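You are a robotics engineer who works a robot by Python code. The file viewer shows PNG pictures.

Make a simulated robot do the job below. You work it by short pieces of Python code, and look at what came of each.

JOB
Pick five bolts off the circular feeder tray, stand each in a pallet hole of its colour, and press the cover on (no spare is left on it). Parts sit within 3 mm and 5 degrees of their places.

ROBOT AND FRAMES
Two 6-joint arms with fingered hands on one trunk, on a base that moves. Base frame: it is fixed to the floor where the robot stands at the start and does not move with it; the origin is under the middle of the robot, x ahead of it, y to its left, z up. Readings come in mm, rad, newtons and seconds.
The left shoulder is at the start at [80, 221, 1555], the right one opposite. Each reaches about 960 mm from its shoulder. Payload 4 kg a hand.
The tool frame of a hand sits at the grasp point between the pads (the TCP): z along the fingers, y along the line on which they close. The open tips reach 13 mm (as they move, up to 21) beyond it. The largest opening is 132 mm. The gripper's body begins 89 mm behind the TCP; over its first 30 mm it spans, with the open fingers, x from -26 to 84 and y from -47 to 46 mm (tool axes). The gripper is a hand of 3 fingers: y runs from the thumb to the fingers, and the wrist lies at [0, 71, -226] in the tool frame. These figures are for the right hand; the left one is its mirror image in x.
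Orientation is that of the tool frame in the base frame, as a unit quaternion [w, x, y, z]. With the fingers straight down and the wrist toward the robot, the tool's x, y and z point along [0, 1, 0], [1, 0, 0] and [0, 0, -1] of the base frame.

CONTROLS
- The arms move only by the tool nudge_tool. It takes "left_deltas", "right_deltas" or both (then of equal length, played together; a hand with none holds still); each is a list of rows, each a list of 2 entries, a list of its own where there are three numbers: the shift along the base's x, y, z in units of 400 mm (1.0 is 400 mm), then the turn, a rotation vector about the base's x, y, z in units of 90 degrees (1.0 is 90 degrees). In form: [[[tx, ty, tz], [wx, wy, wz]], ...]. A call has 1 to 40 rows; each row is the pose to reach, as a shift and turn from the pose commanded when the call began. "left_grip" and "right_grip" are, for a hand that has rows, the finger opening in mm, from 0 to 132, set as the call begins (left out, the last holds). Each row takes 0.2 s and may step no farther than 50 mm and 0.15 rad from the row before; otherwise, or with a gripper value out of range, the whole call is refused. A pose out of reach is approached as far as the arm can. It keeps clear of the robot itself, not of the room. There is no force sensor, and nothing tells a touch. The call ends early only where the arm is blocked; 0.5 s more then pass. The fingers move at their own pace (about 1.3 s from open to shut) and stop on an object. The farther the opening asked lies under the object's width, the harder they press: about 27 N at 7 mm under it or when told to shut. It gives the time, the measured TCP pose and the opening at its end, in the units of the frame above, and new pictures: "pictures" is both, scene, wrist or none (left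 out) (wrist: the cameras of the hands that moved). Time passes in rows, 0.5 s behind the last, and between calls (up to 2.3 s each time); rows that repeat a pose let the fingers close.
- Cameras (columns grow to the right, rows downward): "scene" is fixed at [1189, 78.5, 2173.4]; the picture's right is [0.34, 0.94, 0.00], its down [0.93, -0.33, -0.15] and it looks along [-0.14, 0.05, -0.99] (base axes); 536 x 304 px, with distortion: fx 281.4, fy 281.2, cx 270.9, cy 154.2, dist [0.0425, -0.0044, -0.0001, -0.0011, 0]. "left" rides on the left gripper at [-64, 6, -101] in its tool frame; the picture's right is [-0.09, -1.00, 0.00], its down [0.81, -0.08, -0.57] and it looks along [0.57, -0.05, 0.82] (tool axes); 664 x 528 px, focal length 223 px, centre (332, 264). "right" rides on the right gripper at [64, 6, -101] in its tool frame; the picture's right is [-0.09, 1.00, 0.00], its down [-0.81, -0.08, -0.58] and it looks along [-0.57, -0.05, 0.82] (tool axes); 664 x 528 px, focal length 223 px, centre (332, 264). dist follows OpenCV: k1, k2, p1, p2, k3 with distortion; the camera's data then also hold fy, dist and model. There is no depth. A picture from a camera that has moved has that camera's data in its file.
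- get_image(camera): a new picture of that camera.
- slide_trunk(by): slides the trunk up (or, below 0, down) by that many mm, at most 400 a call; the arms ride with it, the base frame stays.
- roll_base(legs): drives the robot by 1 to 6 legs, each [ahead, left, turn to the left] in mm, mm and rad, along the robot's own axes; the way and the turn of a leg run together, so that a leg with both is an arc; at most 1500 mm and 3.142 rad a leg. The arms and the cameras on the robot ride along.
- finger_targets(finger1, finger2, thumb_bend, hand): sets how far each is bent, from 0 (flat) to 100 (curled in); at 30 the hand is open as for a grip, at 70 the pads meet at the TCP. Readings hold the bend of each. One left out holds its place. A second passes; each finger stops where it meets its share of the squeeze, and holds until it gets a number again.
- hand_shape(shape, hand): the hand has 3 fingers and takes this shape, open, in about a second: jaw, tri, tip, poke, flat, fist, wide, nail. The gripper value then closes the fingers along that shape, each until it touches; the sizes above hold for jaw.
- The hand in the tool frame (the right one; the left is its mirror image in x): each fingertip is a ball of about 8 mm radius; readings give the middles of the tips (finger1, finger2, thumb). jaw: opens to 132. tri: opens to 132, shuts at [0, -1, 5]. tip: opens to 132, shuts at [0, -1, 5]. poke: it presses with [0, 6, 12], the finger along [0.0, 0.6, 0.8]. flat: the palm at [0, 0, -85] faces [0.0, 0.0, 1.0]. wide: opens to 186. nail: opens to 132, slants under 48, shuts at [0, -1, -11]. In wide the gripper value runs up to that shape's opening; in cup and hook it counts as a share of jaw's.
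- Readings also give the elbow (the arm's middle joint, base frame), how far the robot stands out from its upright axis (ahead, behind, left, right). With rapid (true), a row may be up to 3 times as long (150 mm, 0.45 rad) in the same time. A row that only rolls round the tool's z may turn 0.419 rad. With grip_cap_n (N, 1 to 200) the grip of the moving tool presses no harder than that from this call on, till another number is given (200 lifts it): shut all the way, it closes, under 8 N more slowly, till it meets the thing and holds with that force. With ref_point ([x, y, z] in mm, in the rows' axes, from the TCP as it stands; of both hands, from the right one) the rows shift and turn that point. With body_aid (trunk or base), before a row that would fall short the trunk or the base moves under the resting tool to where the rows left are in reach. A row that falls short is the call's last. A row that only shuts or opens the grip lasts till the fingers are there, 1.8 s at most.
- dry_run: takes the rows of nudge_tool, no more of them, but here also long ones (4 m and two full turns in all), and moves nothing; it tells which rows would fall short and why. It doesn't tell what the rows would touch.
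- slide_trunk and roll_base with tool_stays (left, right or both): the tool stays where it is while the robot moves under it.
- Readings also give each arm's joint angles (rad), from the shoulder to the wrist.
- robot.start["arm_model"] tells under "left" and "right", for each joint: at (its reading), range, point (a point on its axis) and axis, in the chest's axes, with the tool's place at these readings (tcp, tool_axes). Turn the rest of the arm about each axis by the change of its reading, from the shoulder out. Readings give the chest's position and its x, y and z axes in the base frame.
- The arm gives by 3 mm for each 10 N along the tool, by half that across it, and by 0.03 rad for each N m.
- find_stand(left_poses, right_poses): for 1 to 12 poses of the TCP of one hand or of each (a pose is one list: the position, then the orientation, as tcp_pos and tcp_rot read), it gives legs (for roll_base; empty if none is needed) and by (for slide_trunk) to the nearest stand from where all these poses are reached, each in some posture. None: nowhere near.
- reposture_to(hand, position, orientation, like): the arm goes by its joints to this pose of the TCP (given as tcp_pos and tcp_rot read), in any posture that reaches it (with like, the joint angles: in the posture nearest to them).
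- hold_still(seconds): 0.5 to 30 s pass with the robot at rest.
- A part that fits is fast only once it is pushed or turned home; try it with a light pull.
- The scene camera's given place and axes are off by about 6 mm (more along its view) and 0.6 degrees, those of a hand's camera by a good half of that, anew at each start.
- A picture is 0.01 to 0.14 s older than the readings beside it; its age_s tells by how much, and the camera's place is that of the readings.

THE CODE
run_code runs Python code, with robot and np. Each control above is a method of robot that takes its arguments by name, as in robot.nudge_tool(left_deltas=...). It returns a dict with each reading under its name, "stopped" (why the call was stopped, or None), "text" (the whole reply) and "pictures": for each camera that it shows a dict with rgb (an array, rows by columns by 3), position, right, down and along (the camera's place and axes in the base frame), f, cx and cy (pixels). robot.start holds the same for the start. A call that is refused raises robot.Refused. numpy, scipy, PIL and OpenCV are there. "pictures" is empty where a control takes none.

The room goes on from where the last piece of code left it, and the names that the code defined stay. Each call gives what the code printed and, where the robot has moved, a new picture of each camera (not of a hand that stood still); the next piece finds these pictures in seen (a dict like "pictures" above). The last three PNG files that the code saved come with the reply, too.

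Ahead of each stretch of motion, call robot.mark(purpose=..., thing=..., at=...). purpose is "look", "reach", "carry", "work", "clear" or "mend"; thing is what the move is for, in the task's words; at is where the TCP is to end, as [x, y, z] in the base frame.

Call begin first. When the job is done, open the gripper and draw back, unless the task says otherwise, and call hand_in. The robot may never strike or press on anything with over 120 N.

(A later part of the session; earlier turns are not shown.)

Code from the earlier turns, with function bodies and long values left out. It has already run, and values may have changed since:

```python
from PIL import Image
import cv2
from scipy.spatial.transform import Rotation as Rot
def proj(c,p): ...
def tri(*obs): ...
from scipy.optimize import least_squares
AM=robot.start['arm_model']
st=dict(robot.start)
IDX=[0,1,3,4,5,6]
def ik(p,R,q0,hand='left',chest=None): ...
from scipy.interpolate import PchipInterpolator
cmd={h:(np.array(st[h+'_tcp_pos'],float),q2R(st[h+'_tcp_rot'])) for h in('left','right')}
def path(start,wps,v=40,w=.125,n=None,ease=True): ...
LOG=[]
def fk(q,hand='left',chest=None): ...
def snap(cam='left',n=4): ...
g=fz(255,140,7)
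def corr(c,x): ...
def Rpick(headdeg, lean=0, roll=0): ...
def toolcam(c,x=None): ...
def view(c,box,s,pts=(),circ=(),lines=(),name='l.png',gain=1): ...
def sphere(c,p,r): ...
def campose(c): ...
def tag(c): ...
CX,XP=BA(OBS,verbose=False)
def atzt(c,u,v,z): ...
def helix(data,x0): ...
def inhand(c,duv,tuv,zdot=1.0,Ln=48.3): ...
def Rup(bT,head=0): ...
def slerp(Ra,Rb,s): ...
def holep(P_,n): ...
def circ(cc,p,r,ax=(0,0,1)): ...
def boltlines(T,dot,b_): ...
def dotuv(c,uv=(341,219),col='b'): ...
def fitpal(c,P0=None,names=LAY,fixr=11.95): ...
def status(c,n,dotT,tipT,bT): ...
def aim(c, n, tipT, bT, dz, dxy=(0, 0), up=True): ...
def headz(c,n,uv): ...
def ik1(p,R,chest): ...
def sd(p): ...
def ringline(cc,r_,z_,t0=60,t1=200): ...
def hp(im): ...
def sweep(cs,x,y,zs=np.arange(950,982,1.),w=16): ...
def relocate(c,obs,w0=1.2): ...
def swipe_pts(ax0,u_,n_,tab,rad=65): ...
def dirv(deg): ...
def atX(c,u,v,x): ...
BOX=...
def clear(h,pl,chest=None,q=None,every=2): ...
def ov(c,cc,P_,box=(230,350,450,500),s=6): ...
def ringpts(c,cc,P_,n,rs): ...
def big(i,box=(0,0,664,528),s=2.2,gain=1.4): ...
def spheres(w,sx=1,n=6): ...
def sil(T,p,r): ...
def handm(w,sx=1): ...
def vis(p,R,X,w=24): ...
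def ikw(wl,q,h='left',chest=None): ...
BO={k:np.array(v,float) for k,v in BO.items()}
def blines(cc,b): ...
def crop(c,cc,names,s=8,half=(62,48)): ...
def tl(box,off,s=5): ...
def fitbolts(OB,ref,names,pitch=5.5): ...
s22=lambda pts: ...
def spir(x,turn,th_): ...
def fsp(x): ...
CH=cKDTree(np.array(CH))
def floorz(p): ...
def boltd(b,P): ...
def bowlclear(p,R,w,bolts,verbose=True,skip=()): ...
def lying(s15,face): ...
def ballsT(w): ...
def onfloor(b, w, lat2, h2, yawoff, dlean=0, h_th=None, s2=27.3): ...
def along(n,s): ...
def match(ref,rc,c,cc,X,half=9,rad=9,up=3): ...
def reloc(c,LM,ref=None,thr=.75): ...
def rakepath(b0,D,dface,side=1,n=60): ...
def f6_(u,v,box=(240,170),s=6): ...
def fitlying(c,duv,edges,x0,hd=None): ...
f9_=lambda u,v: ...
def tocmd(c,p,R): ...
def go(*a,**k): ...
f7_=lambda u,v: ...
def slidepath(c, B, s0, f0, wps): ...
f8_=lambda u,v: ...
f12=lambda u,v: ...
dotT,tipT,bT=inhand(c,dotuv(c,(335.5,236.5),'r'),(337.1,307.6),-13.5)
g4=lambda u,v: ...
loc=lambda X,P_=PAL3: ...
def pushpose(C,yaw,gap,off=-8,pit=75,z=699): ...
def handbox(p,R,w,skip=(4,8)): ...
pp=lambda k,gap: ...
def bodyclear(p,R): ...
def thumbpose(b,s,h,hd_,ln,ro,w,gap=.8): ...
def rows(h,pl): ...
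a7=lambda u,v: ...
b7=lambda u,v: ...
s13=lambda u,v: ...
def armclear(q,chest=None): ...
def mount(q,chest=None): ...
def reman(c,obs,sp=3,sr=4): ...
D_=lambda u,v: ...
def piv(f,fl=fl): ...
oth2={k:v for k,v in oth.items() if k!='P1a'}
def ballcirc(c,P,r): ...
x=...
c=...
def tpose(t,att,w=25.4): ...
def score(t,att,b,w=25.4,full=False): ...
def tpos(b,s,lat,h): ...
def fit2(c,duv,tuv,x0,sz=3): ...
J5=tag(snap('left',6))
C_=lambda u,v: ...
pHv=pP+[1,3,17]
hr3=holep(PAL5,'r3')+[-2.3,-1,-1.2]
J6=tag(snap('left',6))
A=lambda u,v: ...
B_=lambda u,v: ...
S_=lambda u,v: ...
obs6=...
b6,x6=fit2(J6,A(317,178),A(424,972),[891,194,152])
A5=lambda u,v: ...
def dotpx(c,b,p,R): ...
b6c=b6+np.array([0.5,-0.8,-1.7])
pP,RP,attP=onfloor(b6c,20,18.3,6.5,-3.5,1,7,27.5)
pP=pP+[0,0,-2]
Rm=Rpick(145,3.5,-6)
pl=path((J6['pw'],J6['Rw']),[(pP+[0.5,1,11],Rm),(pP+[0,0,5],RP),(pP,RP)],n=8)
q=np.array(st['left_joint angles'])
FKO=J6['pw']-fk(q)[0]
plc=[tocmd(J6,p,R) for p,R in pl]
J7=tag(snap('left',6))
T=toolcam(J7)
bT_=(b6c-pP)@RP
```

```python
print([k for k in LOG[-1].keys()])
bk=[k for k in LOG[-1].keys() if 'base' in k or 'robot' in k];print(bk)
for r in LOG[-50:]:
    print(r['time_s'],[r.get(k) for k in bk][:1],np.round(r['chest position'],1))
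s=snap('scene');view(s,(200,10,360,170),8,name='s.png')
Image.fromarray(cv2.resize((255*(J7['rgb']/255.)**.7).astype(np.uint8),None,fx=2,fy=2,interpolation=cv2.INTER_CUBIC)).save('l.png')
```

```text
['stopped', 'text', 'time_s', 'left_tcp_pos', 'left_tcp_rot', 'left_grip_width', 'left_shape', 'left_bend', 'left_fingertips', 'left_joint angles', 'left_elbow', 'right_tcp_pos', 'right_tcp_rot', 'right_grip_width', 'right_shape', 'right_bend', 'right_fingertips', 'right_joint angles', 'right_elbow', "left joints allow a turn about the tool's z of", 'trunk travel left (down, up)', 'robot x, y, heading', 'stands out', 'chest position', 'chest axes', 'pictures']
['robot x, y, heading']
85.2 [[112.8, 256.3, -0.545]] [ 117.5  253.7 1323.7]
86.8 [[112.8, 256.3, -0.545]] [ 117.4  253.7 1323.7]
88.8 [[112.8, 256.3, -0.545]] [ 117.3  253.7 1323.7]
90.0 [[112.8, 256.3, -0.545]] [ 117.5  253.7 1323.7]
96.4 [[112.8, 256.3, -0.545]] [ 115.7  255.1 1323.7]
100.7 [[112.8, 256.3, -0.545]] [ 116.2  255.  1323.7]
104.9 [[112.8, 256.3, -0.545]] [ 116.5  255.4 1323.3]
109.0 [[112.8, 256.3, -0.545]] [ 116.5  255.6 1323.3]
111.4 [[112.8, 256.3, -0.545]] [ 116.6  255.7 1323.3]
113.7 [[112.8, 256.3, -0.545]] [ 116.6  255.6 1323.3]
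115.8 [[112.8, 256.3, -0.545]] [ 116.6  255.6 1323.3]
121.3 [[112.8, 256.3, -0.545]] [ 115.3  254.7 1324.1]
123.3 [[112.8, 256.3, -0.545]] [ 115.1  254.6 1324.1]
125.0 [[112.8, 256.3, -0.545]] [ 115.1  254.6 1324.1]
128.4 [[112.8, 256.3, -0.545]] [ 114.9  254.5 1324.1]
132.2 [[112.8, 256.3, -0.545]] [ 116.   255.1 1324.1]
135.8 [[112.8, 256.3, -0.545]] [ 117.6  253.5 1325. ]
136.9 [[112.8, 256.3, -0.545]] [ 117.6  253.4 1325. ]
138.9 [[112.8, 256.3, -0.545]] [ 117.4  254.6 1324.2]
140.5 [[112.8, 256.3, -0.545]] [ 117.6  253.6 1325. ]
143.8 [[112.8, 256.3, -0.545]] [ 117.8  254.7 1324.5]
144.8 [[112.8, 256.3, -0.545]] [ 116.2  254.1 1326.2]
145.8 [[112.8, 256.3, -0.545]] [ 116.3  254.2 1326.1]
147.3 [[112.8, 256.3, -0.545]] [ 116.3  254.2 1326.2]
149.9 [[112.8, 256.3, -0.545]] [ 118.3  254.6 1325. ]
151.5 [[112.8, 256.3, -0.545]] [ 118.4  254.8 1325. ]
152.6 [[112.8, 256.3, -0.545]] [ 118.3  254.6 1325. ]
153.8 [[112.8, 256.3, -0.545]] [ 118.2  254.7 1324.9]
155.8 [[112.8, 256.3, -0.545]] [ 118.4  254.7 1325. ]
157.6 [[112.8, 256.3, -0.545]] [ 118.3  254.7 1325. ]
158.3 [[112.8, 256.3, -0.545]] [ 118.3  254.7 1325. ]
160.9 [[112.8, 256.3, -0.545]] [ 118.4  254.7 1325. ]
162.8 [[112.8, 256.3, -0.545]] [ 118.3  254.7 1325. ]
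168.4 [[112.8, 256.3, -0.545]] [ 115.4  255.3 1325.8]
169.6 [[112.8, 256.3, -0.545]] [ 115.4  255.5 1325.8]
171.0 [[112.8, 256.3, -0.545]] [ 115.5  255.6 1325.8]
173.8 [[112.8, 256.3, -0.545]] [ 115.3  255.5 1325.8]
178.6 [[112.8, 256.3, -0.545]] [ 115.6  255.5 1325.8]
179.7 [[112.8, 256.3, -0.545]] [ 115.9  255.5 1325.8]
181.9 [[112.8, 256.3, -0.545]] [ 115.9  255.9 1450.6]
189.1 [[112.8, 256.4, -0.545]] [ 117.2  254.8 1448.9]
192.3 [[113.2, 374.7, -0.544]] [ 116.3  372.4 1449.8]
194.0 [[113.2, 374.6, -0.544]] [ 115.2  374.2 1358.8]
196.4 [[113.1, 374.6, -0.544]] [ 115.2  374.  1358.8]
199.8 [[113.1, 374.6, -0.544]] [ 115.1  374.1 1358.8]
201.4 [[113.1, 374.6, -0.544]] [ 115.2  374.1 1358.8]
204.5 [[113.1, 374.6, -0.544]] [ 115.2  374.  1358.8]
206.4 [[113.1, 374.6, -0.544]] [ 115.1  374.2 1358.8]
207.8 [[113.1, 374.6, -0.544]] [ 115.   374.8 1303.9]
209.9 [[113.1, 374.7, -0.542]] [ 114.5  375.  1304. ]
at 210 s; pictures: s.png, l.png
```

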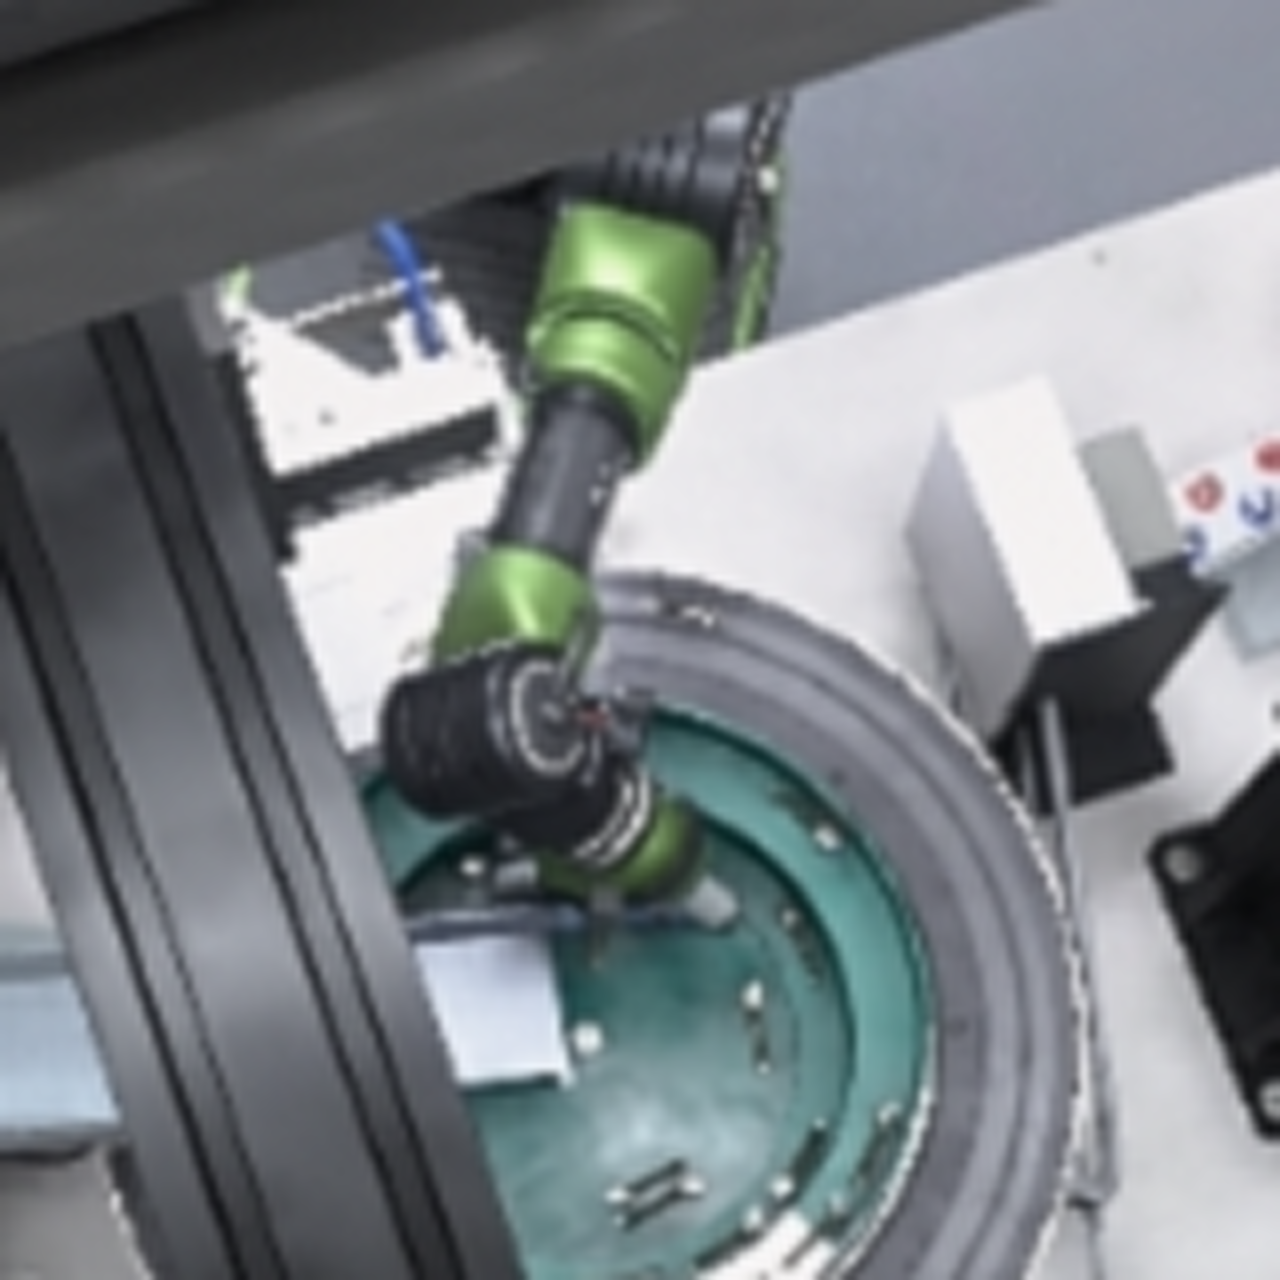

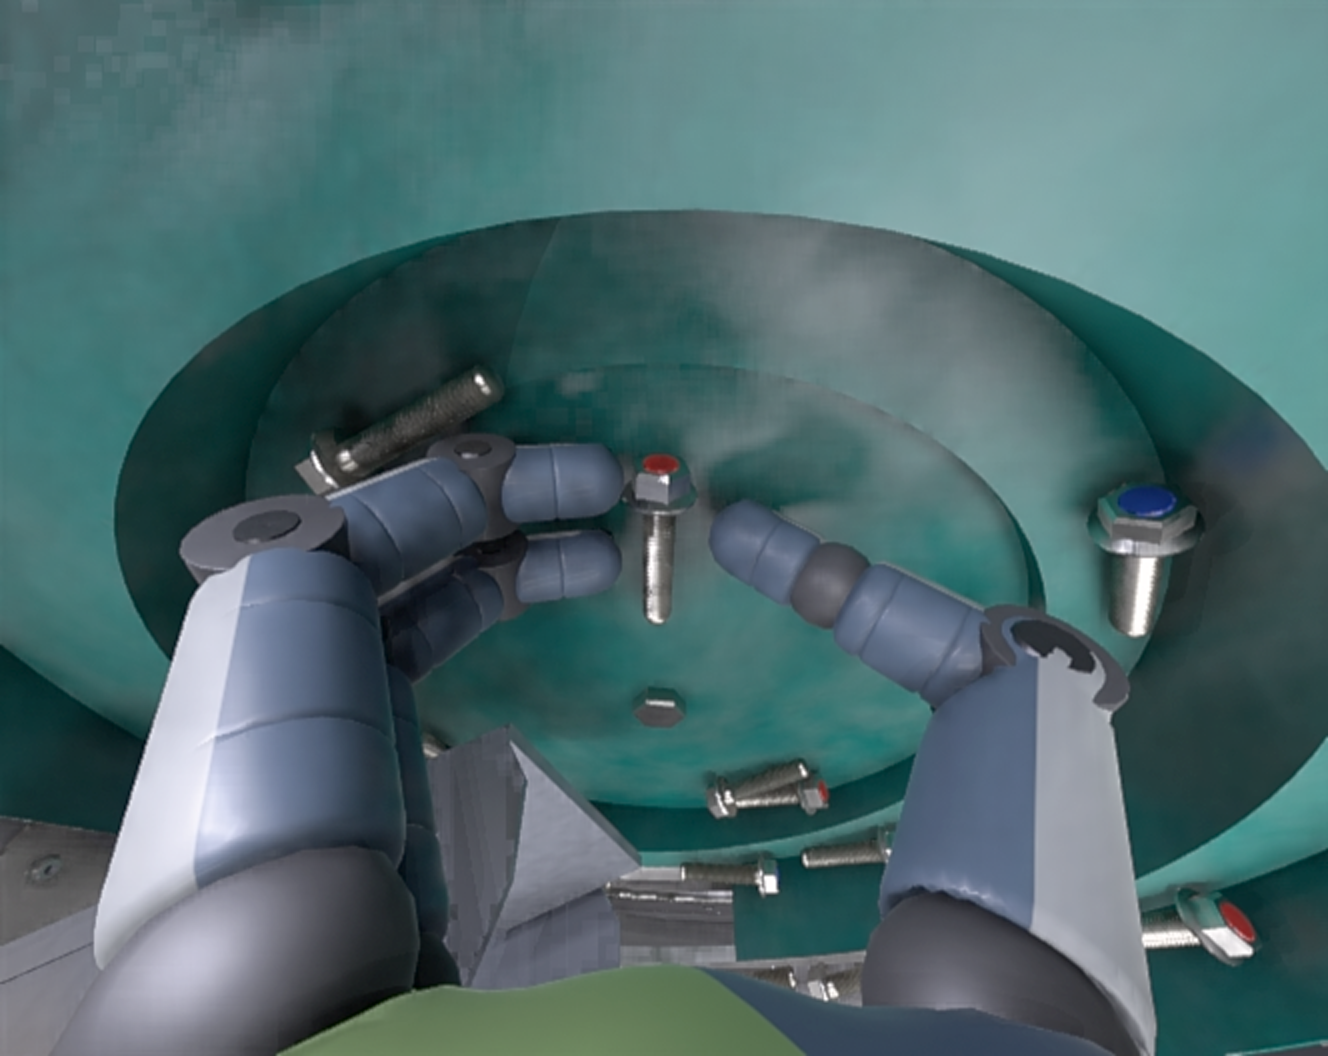

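```python
BOX[16]=((738,675,680),(812,840,715));BOX[17]=((762,730,680),(784,786,732))
HP=np.array([[-x,y,z] for x in(-26,30,84) for y in(-47,0,46) for z in(-89,-119)]+[[x,62,-52] for x in(-22,22)]+[[x,-70,-52] for x in(-11,11)]+[[x,y,-3] for x in(-20,20) for y in(-15,15)]+[[36,-6,-8],[x*0+22,40,-20],[-22,40,-20],[0,-40,-20]])
def qclear(q,chest=None,off=None):
    p,R,pts=fk(q,'left',chest);off=FKO if off is None else off;p=p+off;s=np.linspace(0,1,8)[:,None]
    arm=np.vstack([pts[2]*(1-s)+pts[3]*s,pts[3]*(1-s)+pts[4]*s,pts[4]*(1-s)+pts[5]*s,pts[5]*(1-s)+(p+R@[0,0,-150])*s])
    da,ia=sd(arm);hp=HP@R.T+p;dh,ih=sd(hp);dc=CH.query(hp)[0].min()
    return da.min()-52,ia[da.argmin()],min(dh.min(),dc),ih[dh.argmin()] if dh.min()<dc else 'ch',p,R
pNow=pP+np.array([0.8,1.3,1.0])+[-1.4,.9,0]
q=np.array(st['left_joint angles']);FKO=pP+[.8,1.3,1]-fk(q)[0];print(FKO)
LW=[(pNow+[0,0,1.5],RP),(pNow+[0,0.3,5],Rpick(148.5,3.8,-3)),(pNow+[.8,1.5,12],Rpick(148.5,3.2,-6)),(pNow+[2.5,4.5,21],Rpick(148.5,2.3,-9)),(pNow+[5,10,34],Rpick(148.5,1,-12)),(pNow+[9,19,52],Rpick(149,-1,-14)),(pNow+[14,33,75],Rpick(150,-3,-15)),(pNow+[18,55,100],Rpick(153,-5,-14))]
for p,R in LW:
    qq,e=ik(p-FKO,R,q);print(qq[IDX].round(2),round(e,1),mount(qq),round(bodyclear(p,R)),end='');bowlclear(p,R,6,oth2)
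qL=qq
Rh=Rup(bT,17);ph=hr3+[0,0,24]-Rh@tipT;qH,e=ik(ph-np.array([3,0,0]),Rh,np.array([1.5,0,0,1.3,1.5,-1.35,-.3]));print(qH,e)
```

```text
[ 6.41 -4.14 -3.71]
[-0.05  0.94  0.96 -0.68 -1.8  -1.7 ] 0.0 [20, 30, 60, 8] 10   [892.1 195.2 957.8] floor -0.9(f20.0) chute 8.2(f22.7) S1 8.6(f11.0)
[-0.04  0.95  0.96 -0.67 -1.81 -1.71] 0.0 [18, 28, 57, 7] 10   [892.1 195.5 961.3] floor 2.7(f20.0) chute 8.5(f22.7)
[-0.02  0.96  0.96 -0.61 -1.82 -1.73] 0.0 [19, 27, 53, 9] 16   [892.9 196.7 968.3] chute 7.5(f21.3)
[ 0.    0.99  0.94 -0.56 -1.84 -1.75] 0.0 [23, 29, 51, 14] 27   [894.6 199.7 977.3] chute 5.2(f21.3)
[ 0.03  1.02  0.92 -0.51 -1.86 -1.77] 0.0 [30, 33, 51, 23] 41   [897.1 205.2 990.3] chute 6.8(f21.5)
[ 0.06  1.07  0.87 -0.48 -1.9  -1.79] 0.0 [39, 39, 52, 34] 60   [ 901.1  214.2 1008.3] 
[ 0.08  1.13  0.82 -0.47 -1.94 -1.82] 0.0 [50, 48, 55, 48] 82   [ 906.1  228.2 1031.3] 
[ 0.11  1.17  0.81 -0.5  -2.   -1.83] 0.0 [64, 61, 63, 63] 104   [ 910.1  250.2 1056.3] 
[ 1.52 -0.08  0.    1.36  1.5  -1.34 -0.31] 2.6408560687980517e-13
at 210 s; pictures: none, as the robot has not moved
```

```python
LW=[(pNow+[0,0,1.5],RP),(pNow+[0,0.5,5],Rpick(148.5,3.8,-3)),(pNow+[.5,2.5,12],Rpick(148.5,3.5,-5.5)),(pNow+[1.5,7,21],Rpick(148.5,3.3,-8.5)),(pNow+[3.5,15,34],Rpick(148.5,3,-11)),(pNow+[7,27,52],Rpick(149,3,-12)),(pNow+[11,45,75],Rpick(151,3,-11)),(pNow+[14,72,100],Rpick(156,3,-8))]
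QL=[]
for p,R in LW:
    qq,e=ik(p-FKO,R,q);QL.append(qq);print(qq[IDX].round(2),round(e,1),mount(qq),round(bodyclear(p,R)),end='');bowlclear(p,R,6,oth2)
qL=qq
RG=np.array(AM['left']['range'])
def qpath(qs,n=40,t=None):
    qs=np.array(qs);t=np.linspace(0,1,len(qs)) if t is None else t;return PchipInterpolator(t,qs)(np.linspace(0,1,n))
def optpath(q0,q1,nm=2,chest=None,ma=45,mh=45,n=26,pre=None,x0=None,endrel=True):
    base=np.array([q0+(q1-q0)*(i+1)/(nm+1) for i in range(nm)])
    def mk(x):
        M=base.copy();M[:,IDX]+=x.reshape(nm,6);return [q0,*M,q1]
    def f(x):
        Q=qpath(mk(x),n);out=[];P=[];Rs=[]
        for i,qq in enumerate(Q):
            a,_,h,_,p,R=qclear(qq,chest);P.append(p);Rs.append(R)
            k=min(1,.25+min(i,n-1-i)/4)
            out+=[max(0,ma*k-a),max(0,mh*k-h),300*max(0,abs(qq[5])-1.93),300*max(0,.45-qq[3]),300*max(0,qq[0]-1.8)]
        P=np.array(P);dr=[Rot.from_matrix(Rs[i+1]@Rs[i].T).magnitude() for i in range(n-1)]
        return np.r_[out,np.linalg.norm(np.diff(P,axis=0),axis=1)*.25,np.array(dr)*80,np.diff(Q,axis=0).ravel()*30,np.diff(P,2,axis=0).ravel()*.5]
    s=least_squares(f,np.zeros(nm*6) if x0 is None else x0,diff_step=1e-3,x_scale=.1,max_nfev=40)
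    return mk(s.x),s.x
x0=np.zeros((2,6));x0[:,1]=[-.05,-.1];x0[:,2]=[.4,.6]
QS,xx=optpath(qL,qH,x0=x0.ravel())
for qq in qpath(QS,22):
    a,ia,h,ih,p,R=qclear(qq);print(qq[IDX].round(2),p.round(),'z',R[:,2].round(2),'cam',(-R[:,0]).round(2),round(a),ia,round(h),ih)
```

```text
[-0.05  0.94  0.96 -0.68 -1.8  -1.7 ] 0.0 [20, 30, 60, 8] 10   [892.1 195.2 957.8] floor -0.9(f20.0) chute 8.2(f22.7) S1 8.6(f11.0)
[-0.04  0.94  0.96 -0.67 -1.81 -1.71] 0.0 [19, 28, 57, 7] 10   [892.1 195.7 961.3] floor 2.8(f20.0) chute 8.6(f22.7)
[-0.02  0.95  0.97 -0.62 -1.82 -1.73] 0.0 [19, 27, 53, 8] 16   [892.6 197.7 968.3] chute 8.3(f21.3)
[ 0.    0.96  0.99 -0.57 -1.84 -1.75] 0.0 [24, 29, 50, 14] 27   [893.6 202.2 977.3] chute 7.9(f21.3)
[ 0.03  0.97  1.01 -0.53 -1.87 -1.78] 0.0 [31, 33, 50, 23] 38   [895.6 210.2 990.3] 
[ 0.05  0.99  1.04 -0.51 -1.9  -1.81] 0.0 [39, 39, 50, 33] 56   [ 899.1  222.2 1008.3] 
[ 0.07  1.    1.08 -0.54 -1.95 -1.83] 0.0 [46, 44, 50, 44] 80   [ 903.1  240.2 1031.3] 
[ 0.09  1.02  1.12 -0.63 -2.01 -1.84] 3.7 [55, 52, 53, 54] 106   [ 906.1  267.2 1056.3] 
[ 0.09  1.02  1.12 -0.63 -2.01 -1.84] [ 909.  267. 1055.] z [-0.   -0.15 -0.99] cam [-0.91  0.41 -0.06] 37 18 44 20
[ 0.17  0.97  1.22 -0.45 -1.96 -1.75] [ 928.  274. 1060.] z [ 0.07 -0.33 -0.94] cam [-0.91  0.36 -0.19] 79 18 45 20
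[ 0.24  0.93  1.32 -0.28 -1.92 -1.67] [ 943.  285. 1069.] z [ 0.14 -0.49 -0.86] cam [-0.91  0.28 -0.31] 118 20 42 20
[ 0.32  0.88  1.41 -0.11 -1.88 -1.58] [ 952.  300. 1079.] z [ 0.21 -0.62 -0.76] cam [-0.9   0.18 -0.39] 120 20 43 20
[ 0.39  0.83  1.49  0.04 -1.85 -1.5 ] [ 955.  319. 1090.] z [ 0.26 -0.72 -0.64] cam [-0.89  0.07 -0.45] 127 20 45 20
[ 0.47  0.77  1.55  0.19 -1.82 -1.41] [ 954.  342. 1097.] z [ 0.31 -0.8  -0.52] cam [-0.89 -0.04 -0.46] 138 20 51 20
[ 0.55  0.71  1.61  0.34 -1.79 -1.33] [ 949.  368. 1100.] z [ 0.35 -0.84 -0.4 ] cam [-0.88 -0.16 -0.44] 131 0 61 20
[ 0.63  0.65  1.64  0.47 -1.77 -1.25] [ 941.  398. 1097.] z [ 0.39 -0.87 -0.29] cam [-0.88 -0.27 -0.38] 109 5 71 19
[ 0.71  0.58  1.67  0.6  -1.76 -1.18] [ 930.  432. 1086.] z [ 0.44 -0.88 -0.19] cam [-0.88 -0.38 -0.29] 80 5 72 19
[ 0.81  0.5   1.69  0.73 -1.75 -1.1 ] [ 913.  469. 1071.] z [ 0.49 -0.87 -0.09] cam [-0.86 -0.47 -0.17] 64 5 51 5
[ 0.9   0.42  1.71  0.85 -1.74 -1.02] [ 892.  506. 1054.] z [ 0.56 -0.83  0.  ] cam [-0.83 -0.56 -0.04] 65 5 45 5
[ 0.99  0.33  1.73  0.97 -1.73 -0.95] [ 868.  541. 1038.] z [ 0.63 -0.78  0.09] cam [-0.78 -0.62  0.11] 86 5 43 5
[ 1.08  0.25  1.74  1.07 -1.73 -0.88] [ 845.  574. 1023.] z [ 0.69 -0.7   0.16] cam [-0.72 -0.65  0.25] 83 11 46 5
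[ 1.15  0.19  1.75  1.16 -1.71 -0.81] [ 823.  603. 1010.] z [ 0.76 -0.61  0.21] cam [-0.64 -0.67  0.37] 85 10 47 11
[ 1.22  0.13  1.75  1.23 -1.7  -0.74] [ 807.  629. 1000.] z [ 0.82 -0.52  0.24] cam [-0.57 -0.67  0.48] 80 10 46 11
[ 1.27  0.09  1.74  1.29 -1.68 -0.68] [795. 654. 987.] z [ 0.87 -0.43  0.26] cam [-0.49 -0.65  0.58] 76 10 51 11
[ 1.33  0.05  1.71  1.34 -1.64 -0.61] [784. 680. 968.] z [ 0.91 -0.31  0.26] cam [-0.4  -0.61  0.68] 73 10 47 10
[ 1.37  0.01  1.66  1.39 -1.6  -0.55] [773. 706. 941.] z [ 0.95 -0.18  0.24] cam [-0.31 -0.55  0.78] 72 10 45 10
[ 1.42 -0.02  1.6   1.43 -1.54 -0.48] [761. 732. 907.] z [ 0.98 -0.05  0.2 ] cam [-0.2  -0.46  0.87] 77 10 46 10
[ 1.46 -0.05  1.53  1.46 -1.48 -0.42] [748. 755. 866.] z [0.99 0.08 0.13] cam [-0.1  -0.35  0.93] 86 10 59 10
[ 1.49 -0.07  1.45  1.49 -1.41 -0.36] [733. 774. 818.] z [0.98 0.2  0.04] cam [ 0.   -0.22  0.98] 64 7 61 17
[ 1.52 -0.08  1.36  1.5  -1.34 -0.31] [716. 788. 767.] z [ 0.95  0.3  -0.07] cam [ 0.1  -0.09  0.99] 43 4 13 8
at 210 s; pictures: none, as the robot has not moved
```

```python
p0,R0_=cmd['left'];sh=np.array([-1.4,0.9,0])
plc=[(p0+sh*min(1,(i+1)/3)+[0,0,-0.02*(i+1)],R0_) for i in range(9)]
r=go(pl=plc,pictures=None,left_grip=0,grip_cap_n=5)
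J8=tag(snap('left',4));J8['cc']=corr(J8,CX);T=toolcam(J8)
view(J8,(260,195,420,335),8,lines=boltlines(T,dotT,bT),gain=1.4)
print(dotuv(J8,(335,236),'r'),st['robot x, y, heading'])
```

```text
t 212.2 stopped None chest [114.7, 374.8, 1304.0] [113.1, 374.6, -0.544]
left [891.4 198.1 954.8] err [-0.1  2.9  2.2] rot err deg [-0.01  0.17  0.05] w 6.0 q [-0.049, 0.939, 0.0, 0.955, -0.684, -1.799, -1.695] tips [[-11.6, 13.4, -11.1], [11.8, 9.8, -10.9], [-0.1, -11.2, -13.1]]
(np.float64(340.2626824156029), np.float64(232.7439727687435)) [113.1, 374.6, -0.544]
at 212 s; pictures: scene, left, l.png
```

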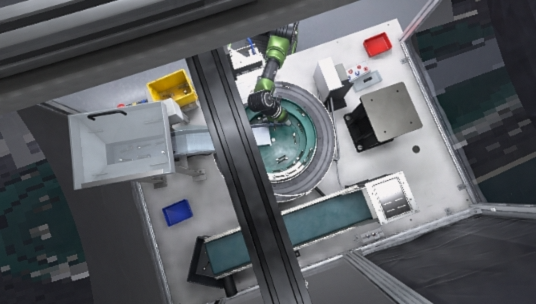

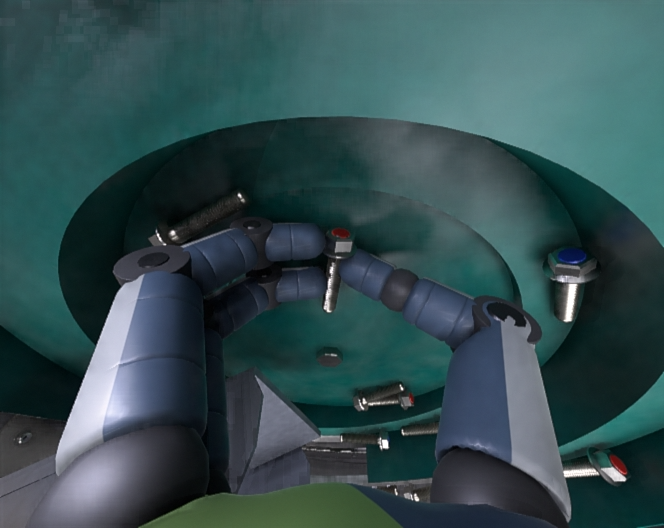

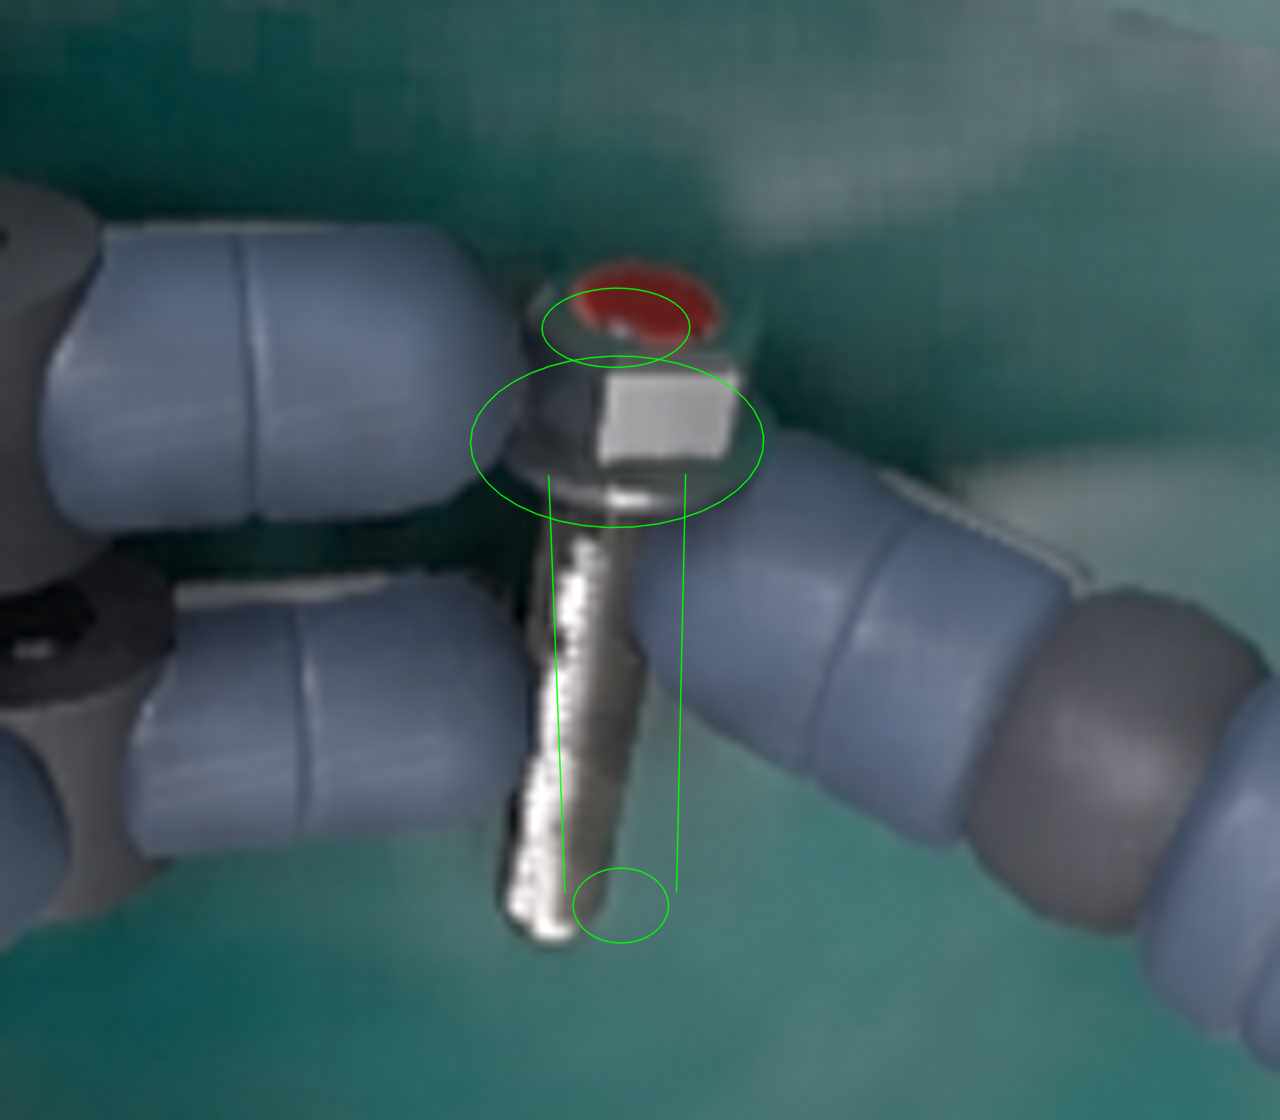

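```python
g=robot.get_image(camera='left');print(g['left_grip_width'],g['left_fingertips'],g['time_s'])
LW[-1]=(pNow+[14,70,100],Rpick(153,6,-12))
LW[-2]=(pNow+[11,45,75],Rpick(151,4.5,-12))
pC,RC=cmd['left']
def lw2cmd(p,R): return pC+(p-pNow),R@RP.T@RC
robot.mark(purpose='carry',thing='red bolt to the red pallet hole',at=[716,788,750])
r=go(pl=[lw2cmd(*x) for x in LW[:6]],pictures='wrist')
c=tag(dict(r['pictures']['left']));J9=c;J9['cc']=corr(c,CX);T=toolcam(c)
view(c,(260,195,420,335),8,lines=boltlines(T,dotT,bT),gain=1.4)
print(dotuv(c,(338,234),'r'),st['robot x, y, heading'])
```

```text
Traceback (most recent call last):
  File "code199", line 1, in <module>
    g=robot.get_image(camera='left');print(g['left_grip_width'],g['left_fingertips'],g['time_s'])
                                           ~^^^^^^^^^^^^^^^^^^^
KeyError: 'left_grip_width'
at 212 s; pictures: none, as the robot has not moved
```

```python
LW[-1]=(pNow+[14,70,100],Rpick(153,6,-12))
LW[-2]=(pNow+[11,45,75],Rpick(151,4.5,-12))
pC,RC=cmd['left']
def lw2cmd(p,R): return pC+(p-pNow),R@RP.T@RC
robot.mark(purpose='carry',thing='red bolt to the red pallet hole',at=[716,788,750])
r=go(pl=[lw2cmd(*x) for x in LW[:6]],pictures='wrist')
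c=tag(dict(r['pictures']['left']));J9=c;J9['cc']=corr(c,CX);T=toolcam(c)
view(c,(260,195,420,335),8,lines=boltlines(T,dotT,bT),gain=1.4)
print(dotuv(c,(338,234),'r'),st['robot x, y, heading'])
```

```text
t 214.0 stopped None chest [115.0, 375.0, 1304.0] [113.1, 374.7, -0.544]
left [ 896.2  225.1 1004.8] err [-2.3  2.9  0.2] rot err deg [-0.15  0.55  0.21] w 5.9 q [0.054, 0.979, 0.0, 1.047, -0.51, -1.909, -1.808] tips [[-12.7, 12.4, -11.0], [11.6, 9.3, -12.3], [-0.9, -10.6, -12.3]]
(np.float64(342.25624409749446), np.float64(231.07220648220715)) [113.1, 374.7, -0.544]
at 214 s; pictures: scene, left, l.png
```

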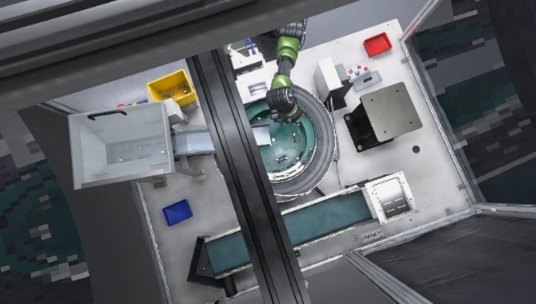

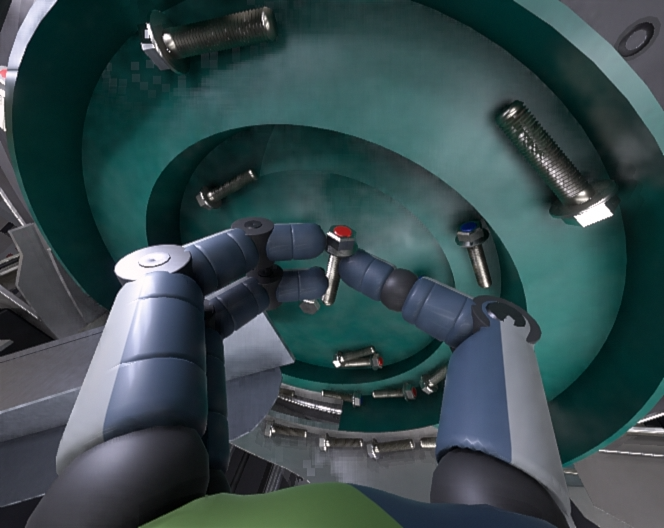

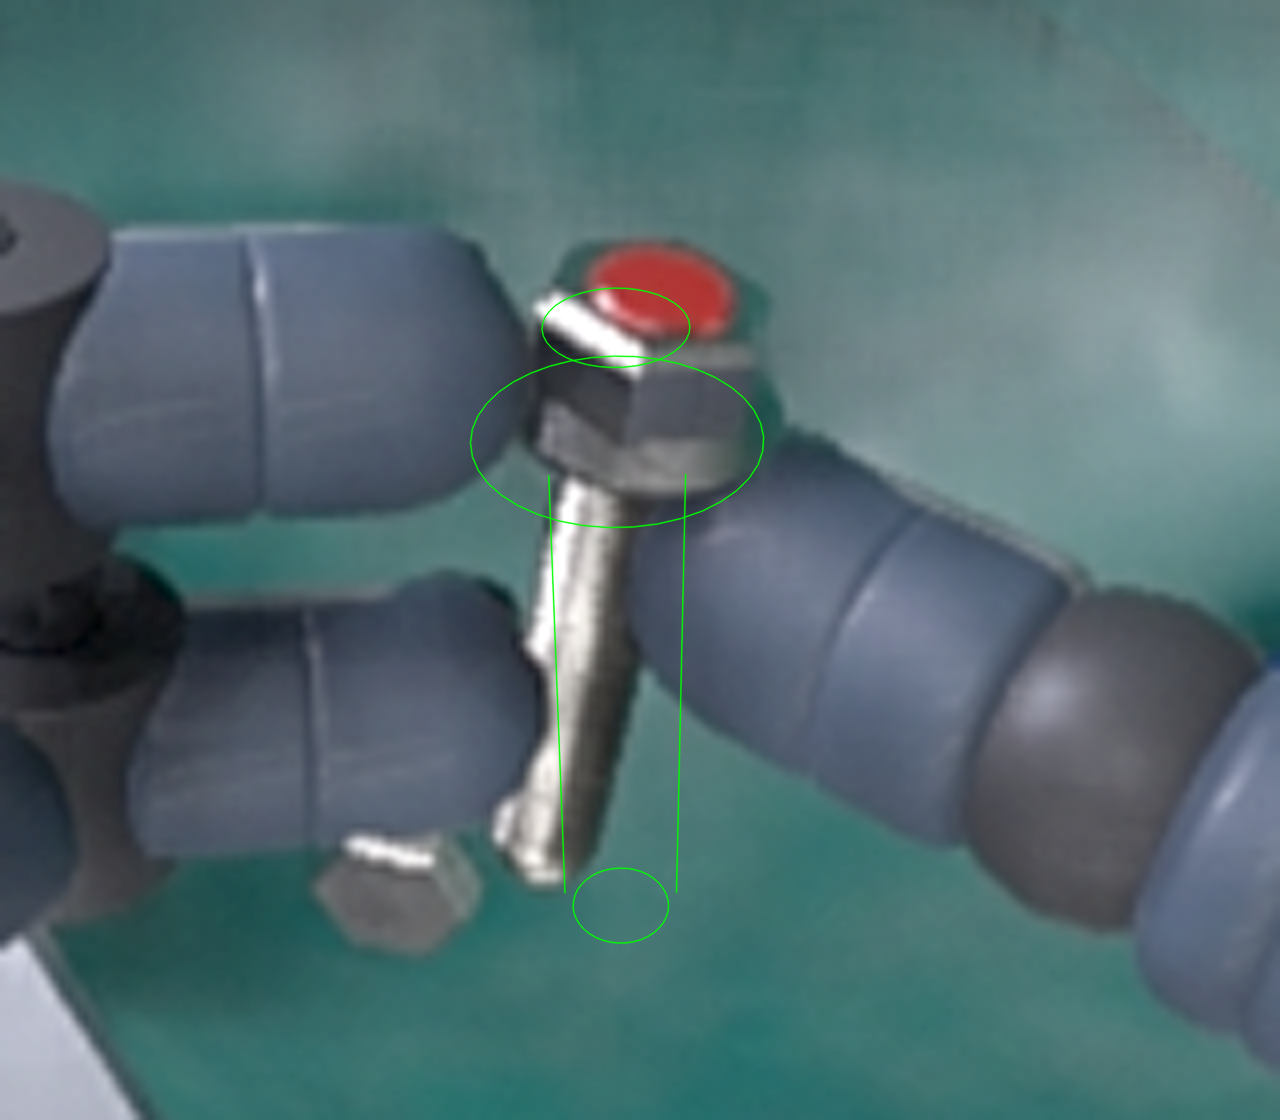

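```python
idx=[i for i,r in enumerate(LOG) if r.get('left_shape')=='nail' and 4<r.get('left_grip_width',99)<7.2]
print([(i,LOG[i]['time_s'],LOG[i]['left_grip_width'],'left' in LOG[i]['pictures']) for i in idx])
ims=[]
for i in idx:
    if 'left' in LOG[i]['pictures']:
        im=view(LOG[i]['pictures']['left'],(295,210,380,325),4,name=None,gain=1.3);cv2.putText(im,'%d t%.0f'%(i,LOG[i]['time_s']),(5,20),0,.7,(255,255,0),2);ims.append(im)
im=view(snap('left',1),(295,210,380,325),4,name=None,gain=1.3);ims.append(im)
while len(ims)%5: ims.append(np.zeros_like(ims[0]))
Image.fromarray(np.vstack([np.hstack(ims[k:k+5]) for k in range(0,len(ims),5)])).save('a.png')
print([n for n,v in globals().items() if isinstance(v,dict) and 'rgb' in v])
```

```text
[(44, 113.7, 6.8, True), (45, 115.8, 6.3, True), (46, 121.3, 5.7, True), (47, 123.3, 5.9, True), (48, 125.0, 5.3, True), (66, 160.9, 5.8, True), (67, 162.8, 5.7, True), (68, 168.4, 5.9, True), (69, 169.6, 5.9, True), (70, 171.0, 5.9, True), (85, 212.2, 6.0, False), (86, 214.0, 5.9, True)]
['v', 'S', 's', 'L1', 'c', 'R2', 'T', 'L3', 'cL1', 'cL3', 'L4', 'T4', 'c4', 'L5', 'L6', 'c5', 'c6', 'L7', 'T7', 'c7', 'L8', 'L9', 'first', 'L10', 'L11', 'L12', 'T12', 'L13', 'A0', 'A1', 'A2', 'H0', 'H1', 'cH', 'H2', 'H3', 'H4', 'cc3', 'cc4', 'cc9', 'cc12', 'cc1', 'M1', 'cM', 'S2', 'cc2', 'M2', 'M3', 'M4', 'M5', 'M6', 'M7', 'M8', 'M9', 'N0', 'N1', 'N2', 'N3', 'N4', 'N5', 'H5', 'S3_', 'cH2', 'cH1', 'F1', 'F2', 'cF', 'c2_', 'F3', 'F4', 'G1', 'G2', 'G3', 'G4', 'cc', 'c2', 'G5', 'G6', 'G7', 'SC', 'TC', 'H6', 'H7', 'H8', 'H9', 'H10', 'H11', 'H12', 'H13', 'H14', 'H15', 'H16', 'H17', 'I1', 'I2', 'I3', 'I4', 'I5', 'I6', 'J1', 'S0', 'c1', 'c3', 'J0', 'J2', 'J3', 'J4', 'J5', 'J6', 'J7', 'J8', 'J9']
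at 214 s; pictures: a.png
```

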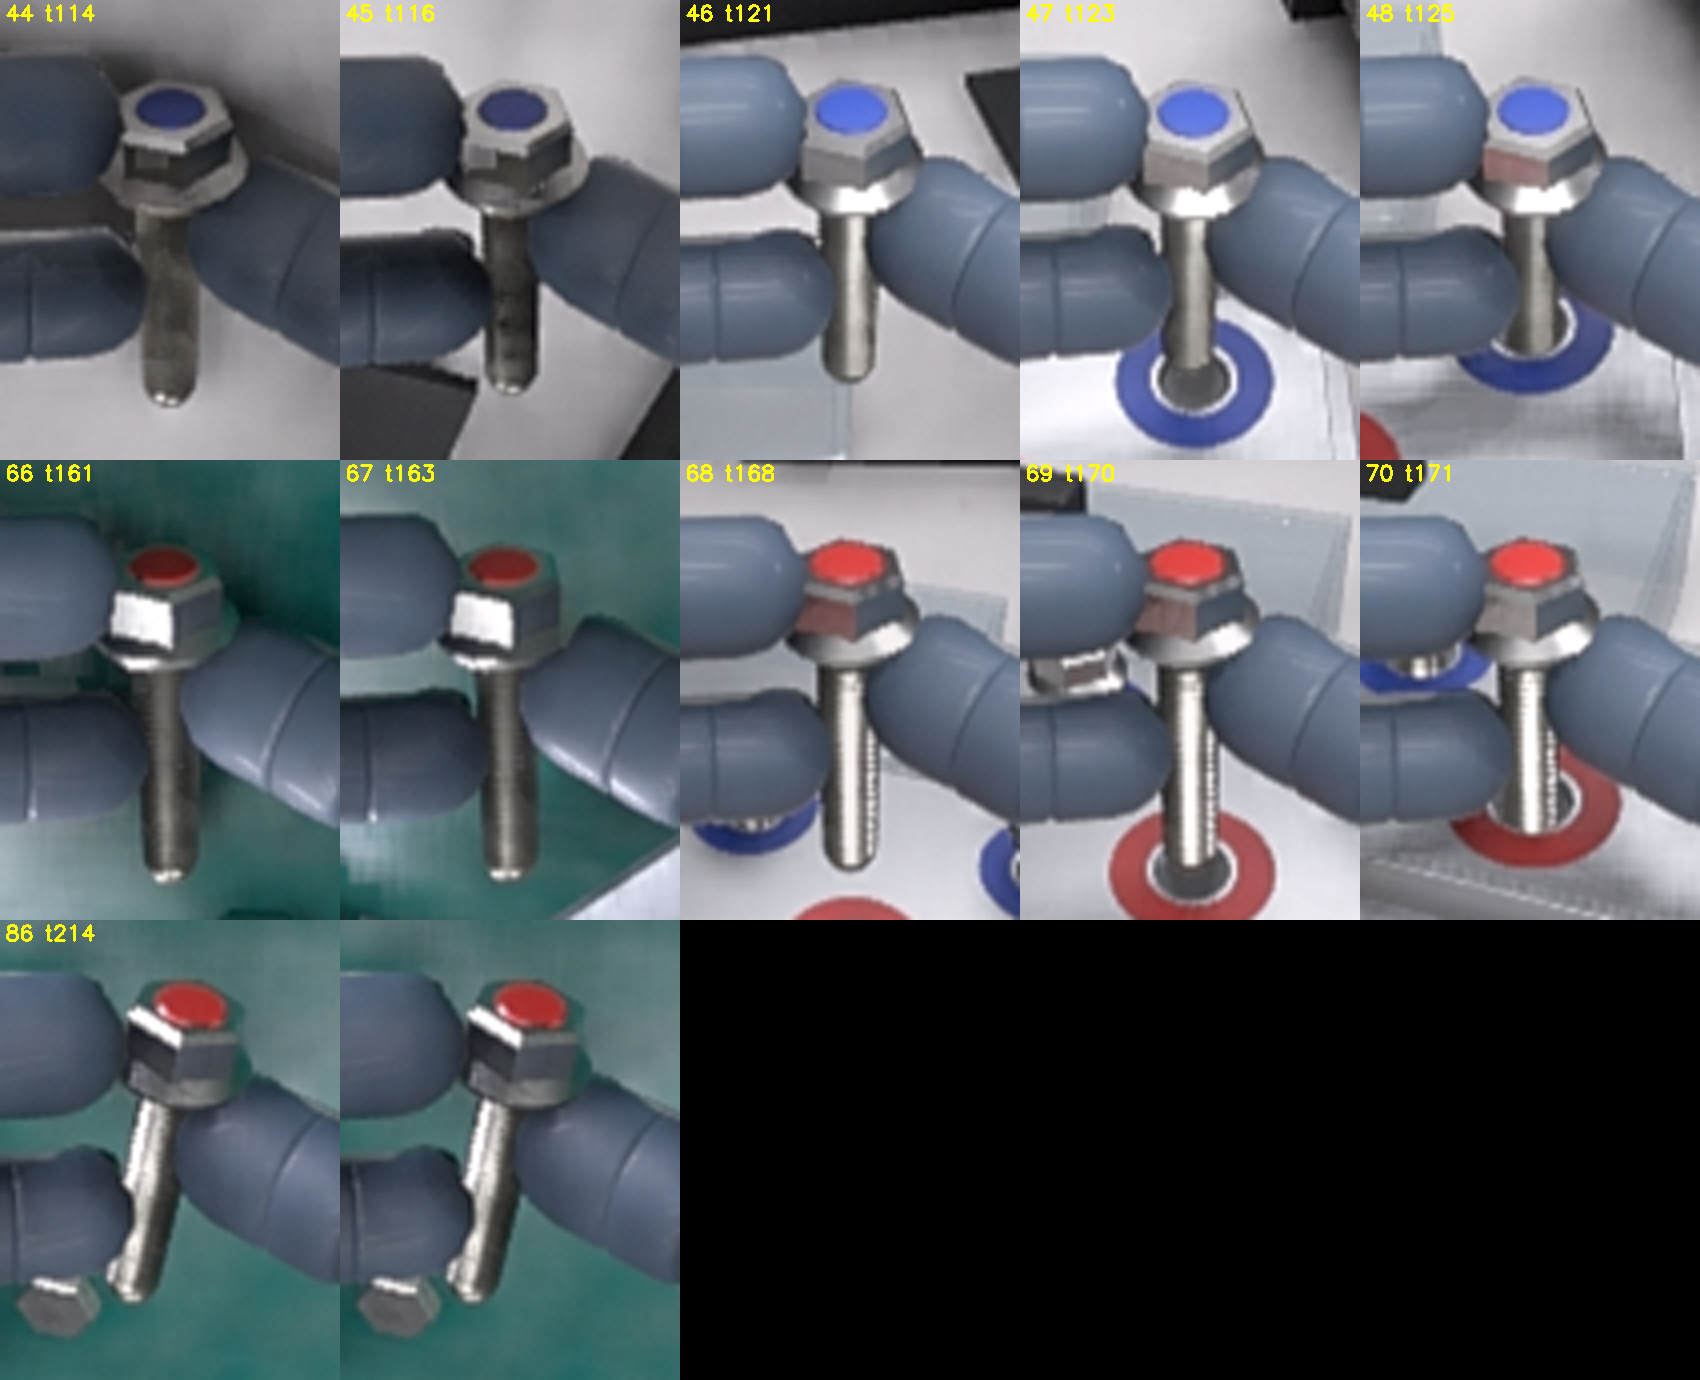

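```python
ims=[]
for n,v in list(globals().items()):
    if isinstance(v,dict) and 'rgb' in v and 'tcp' in v and 'tips' in v and len(n)>1:
        tp=np.array(v['tips'])
        if tp[0,2]<-8 and tp[0,1]<14.5 and tp[2,1]<-9.5:
            print(n,np.round(v['tcp']),tp.tolist());im=view(v,(295,210,380,325),4,name=None,gain=1.3);cv2.putText(im,n,(5,20),0,.7,(255,255,0),2);ims.append(im)
while len(ims)%5: ims.append(np.zeros_like(ims[0]))
Image.fromarray(np.vstack([np.hstack(ims[k:k+5]) for k in range(0,len(ims),5)])).save('a.png')
for i in range(20,40): print(i,LOG[i]['time_s'],np.round(LOG[i]['left_tcp_pos']),LOG[i]['left_grip_width'],LOG[i]['left_shape'],LOG[i]['left_fingertips'])
```

```text
T4 [720. 695. 774.] [[-12.0, 12.1, -10.6], [12.1, 7.1, -12.0], [-0.3, -11.5, -12.4]]
F2 [879. 708. 694.] [[-11.5, 14.3, -10.6], [11.6, 13.5, -11.3], [0.3, -15.5, -11.9]]
c2_ [879. 708. 694.] [[-11.5, 14.3, -10.6], [11.6, 13.5, -11.3], [0.3, -15.5, -11.9]]
G1 [837. 712. 678.] [[-12.0, 12.1, -10.6], [12.3, 7.5, -11.6], [0.3, -12.7, -13.2]]
G2 [836. 712. 734.] [[-12.0, 12.1, -10.6], [12.3, 7.5, -11.6], [0.2, -12.6, -11.3]]
G3 [836. 712. 734.] [[-12.0, 12.1, -10.6], [12.3, 7.5, -11.6], [0.2, -12.6, -11.3]]
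G4 [720. 695. 774.] [[-12.0, 12.1, -10.6], [12.1, 7.1, -12.0], [-0.3, -11.5, -12.4]]
c2 [836. 712. 734.] [[-12.0, 12.1, -10.6], [12.3, 7.5, -11.6], [0.2, -12.6, -11.3]]
G5 [673. 684. 753.] [[-12.1, 11.0, -10.8], [12.6, 7.4, -11.0], [-0.3, -11.5, -12.4]]
G6 [672. 683. 739.] [[-12.1, 11.0, -10.8], [12.6, 5.9, -11.3], [-0.3, -11.5, -12.4]]
H13 [989. 206. 959.] [[-12.9, 13.8, -10.5], [12.0, 7.0, -11.0], [-0.3, -14.0, -13.2]]
H16 [996. 205. 958.] [[-12.4, 12.3, -10.8], [11.6, 6.5, -10.9], [0.2, -11.9, -12.1]]
H17 [ 992.  206. 1019.] [[-12.4, 12.3, -10.8], [11.6, 6.5, -10.9], [0.2, -11.9, -12.1]]
I1 [656. 718. 770.] [[-11.8, 11.7, -11.0], [12.2, 6.8, -11.8], [0.2, -11.9, -12.1]]
I2 [654. 718. 751.] [[-11.8, 11.7, -11.0], [12.2, 6.8, -11.8], [0.2, -11.9, -12.1]]
I3 [653. 718. 738.] [[-11.8, 11.7, -11.0], [12.2, 6.8, -11.8], [0.2, -11.9, -12.1]]
J8 [891. 197. 955.] [[-11.6, 13.4, -11.1], [11.8, 9.8, -10.9], [-0.1, -11.2, -13.1]]
J9 [ 896.  224. 1005.] [[-12.7, 12.4, -11.0], [11.6, 9.3, -12.3], [-0.9, -10.6, -12.3]]
20 59.7 [704. 741. 750.] 4.7 jaw [[-11.7, 12.3, 6.1], [12.9, 8.3, 4.9], [-0.1, -12.9, 4.1]]
21 61.0 [706. 741. 738.] 4.6 jaw [[-11.7, 12.3, 6.1], [12.9, 8.3, 4.9], [-0.1, -12.9, 4.1]]
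22 62.3 [706. 740. 738.] 29.3 jaw [[-12.0, 22.2, 5.8], [12.2, 21.1, 4.9], [-0.3, -22.5, 4.9]]
23 67.6 [ 890.  229. 1014.] 29.6 jaw [[-12.0, 22.2, 5.8], [12.2, 21.1, 4.9], [-0.3, -22.5, 4.9]]
24 69.0 [ 890.  230. 1014.] 29.6 jaw [[-12.0, 22.2, 5.8], [12.2, 21.1, 4.9], [-0.3, -22.5, 4.9]]
25 70.6 [888. 235. 989.] 8.6 jaw [[-12.1, 13.3, 5.2], [11.7, 13.1, 6.1], [-0.3, -13.8, 3.5]]
26 73.6 [905. 207. 994.] 9.7 jaw [[-12.1, 13.3, 5.2], [11.7, 13.1, 6.1], [-0.4, -14.7, 4.3]]
27 75.1 [920. 200. 993.] 25.7 jaw [[-11.9, 20.9, 5.2], [11.9, 21.6, 6.1], [-0.4, -22.4, 4.1]]
28 76.5 [923. 200. 975.] 25.9 jaw [[-11.9, 20.9, 5.2], [11.9, 21.6, 6.1], [0.6, -22.5, 3.5]]
29 77.7 [922. 200. 976.] 5.3 jaw [[-11.5, 11.7, 4.6], [11.8, 6.2, 6.5], [0.5, -13.2, 3.8]]
30 79.1 [ 919.  209. 1009.] 5.9 jaw [[-11.8, 11.3, 4.2], [12.3, 6.8, 5.4], [0.2, -13.0, 4.3]]
31 80.3 [923. 204. 984.] 5.9 jaw [[-11.8, 11.3, 4.2], [12.3, 6.8, 5.4], [0.2, -13.0, 4.3]]
32 81.7 [923. 204. 984.] 27.0 jaw [[-12.3, 20.8, 6.7], [11.6, 21.5, 5.1], [-0.7, -22.0, 4.3]]
33 82.7 [926. 206. 976.] 27.0 jaw [[-12.3, 20.8, 6.7], [11.6, 21.5, 5.1], [-0.7, -22.0, 4.3]]
34 83.9 [926. 205. 976.] 9.6 jaw [[-12.2, 13.1, 6.0], [12.2, 9.5, 5.8], [0.5, -15.2, 4.1]]
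35 85.2 [925. 206. 988.] 0.0 jaw [[-12.3, 7.8, 6.2], [12.3, 3.7, 5.2], [-0.5, -10.0, 4.1]]
36 86.8 [926. 205. 977.] 24.4 jaw [[-12.2, 20.5, 6.5], [11.4, 20.2, 4.5], [-0.1, -21.0, 3.8]]
37 88.8 [926. 205. 976.] 5.8 jaw [[-11.7, 12.0, 6.4], [12.5, 7.4, 4.7], [-0.1, -12.8, 4.3]]
38 90.0 [924. 206. 989.] 5.8 jaw [[-11.9, 11.7, 5.8], [12.7, 5.8, 3.6], [-0.1, -12.8, 4.3]]
39 96.4 [702. 688. 771.] 0.0 jaw [[-12.4, 4.5, 5.2], [12.8, 2.7, 5.1], [-1.0, -5.7, 4.3]]
at 214 s; pictures: a.png
```

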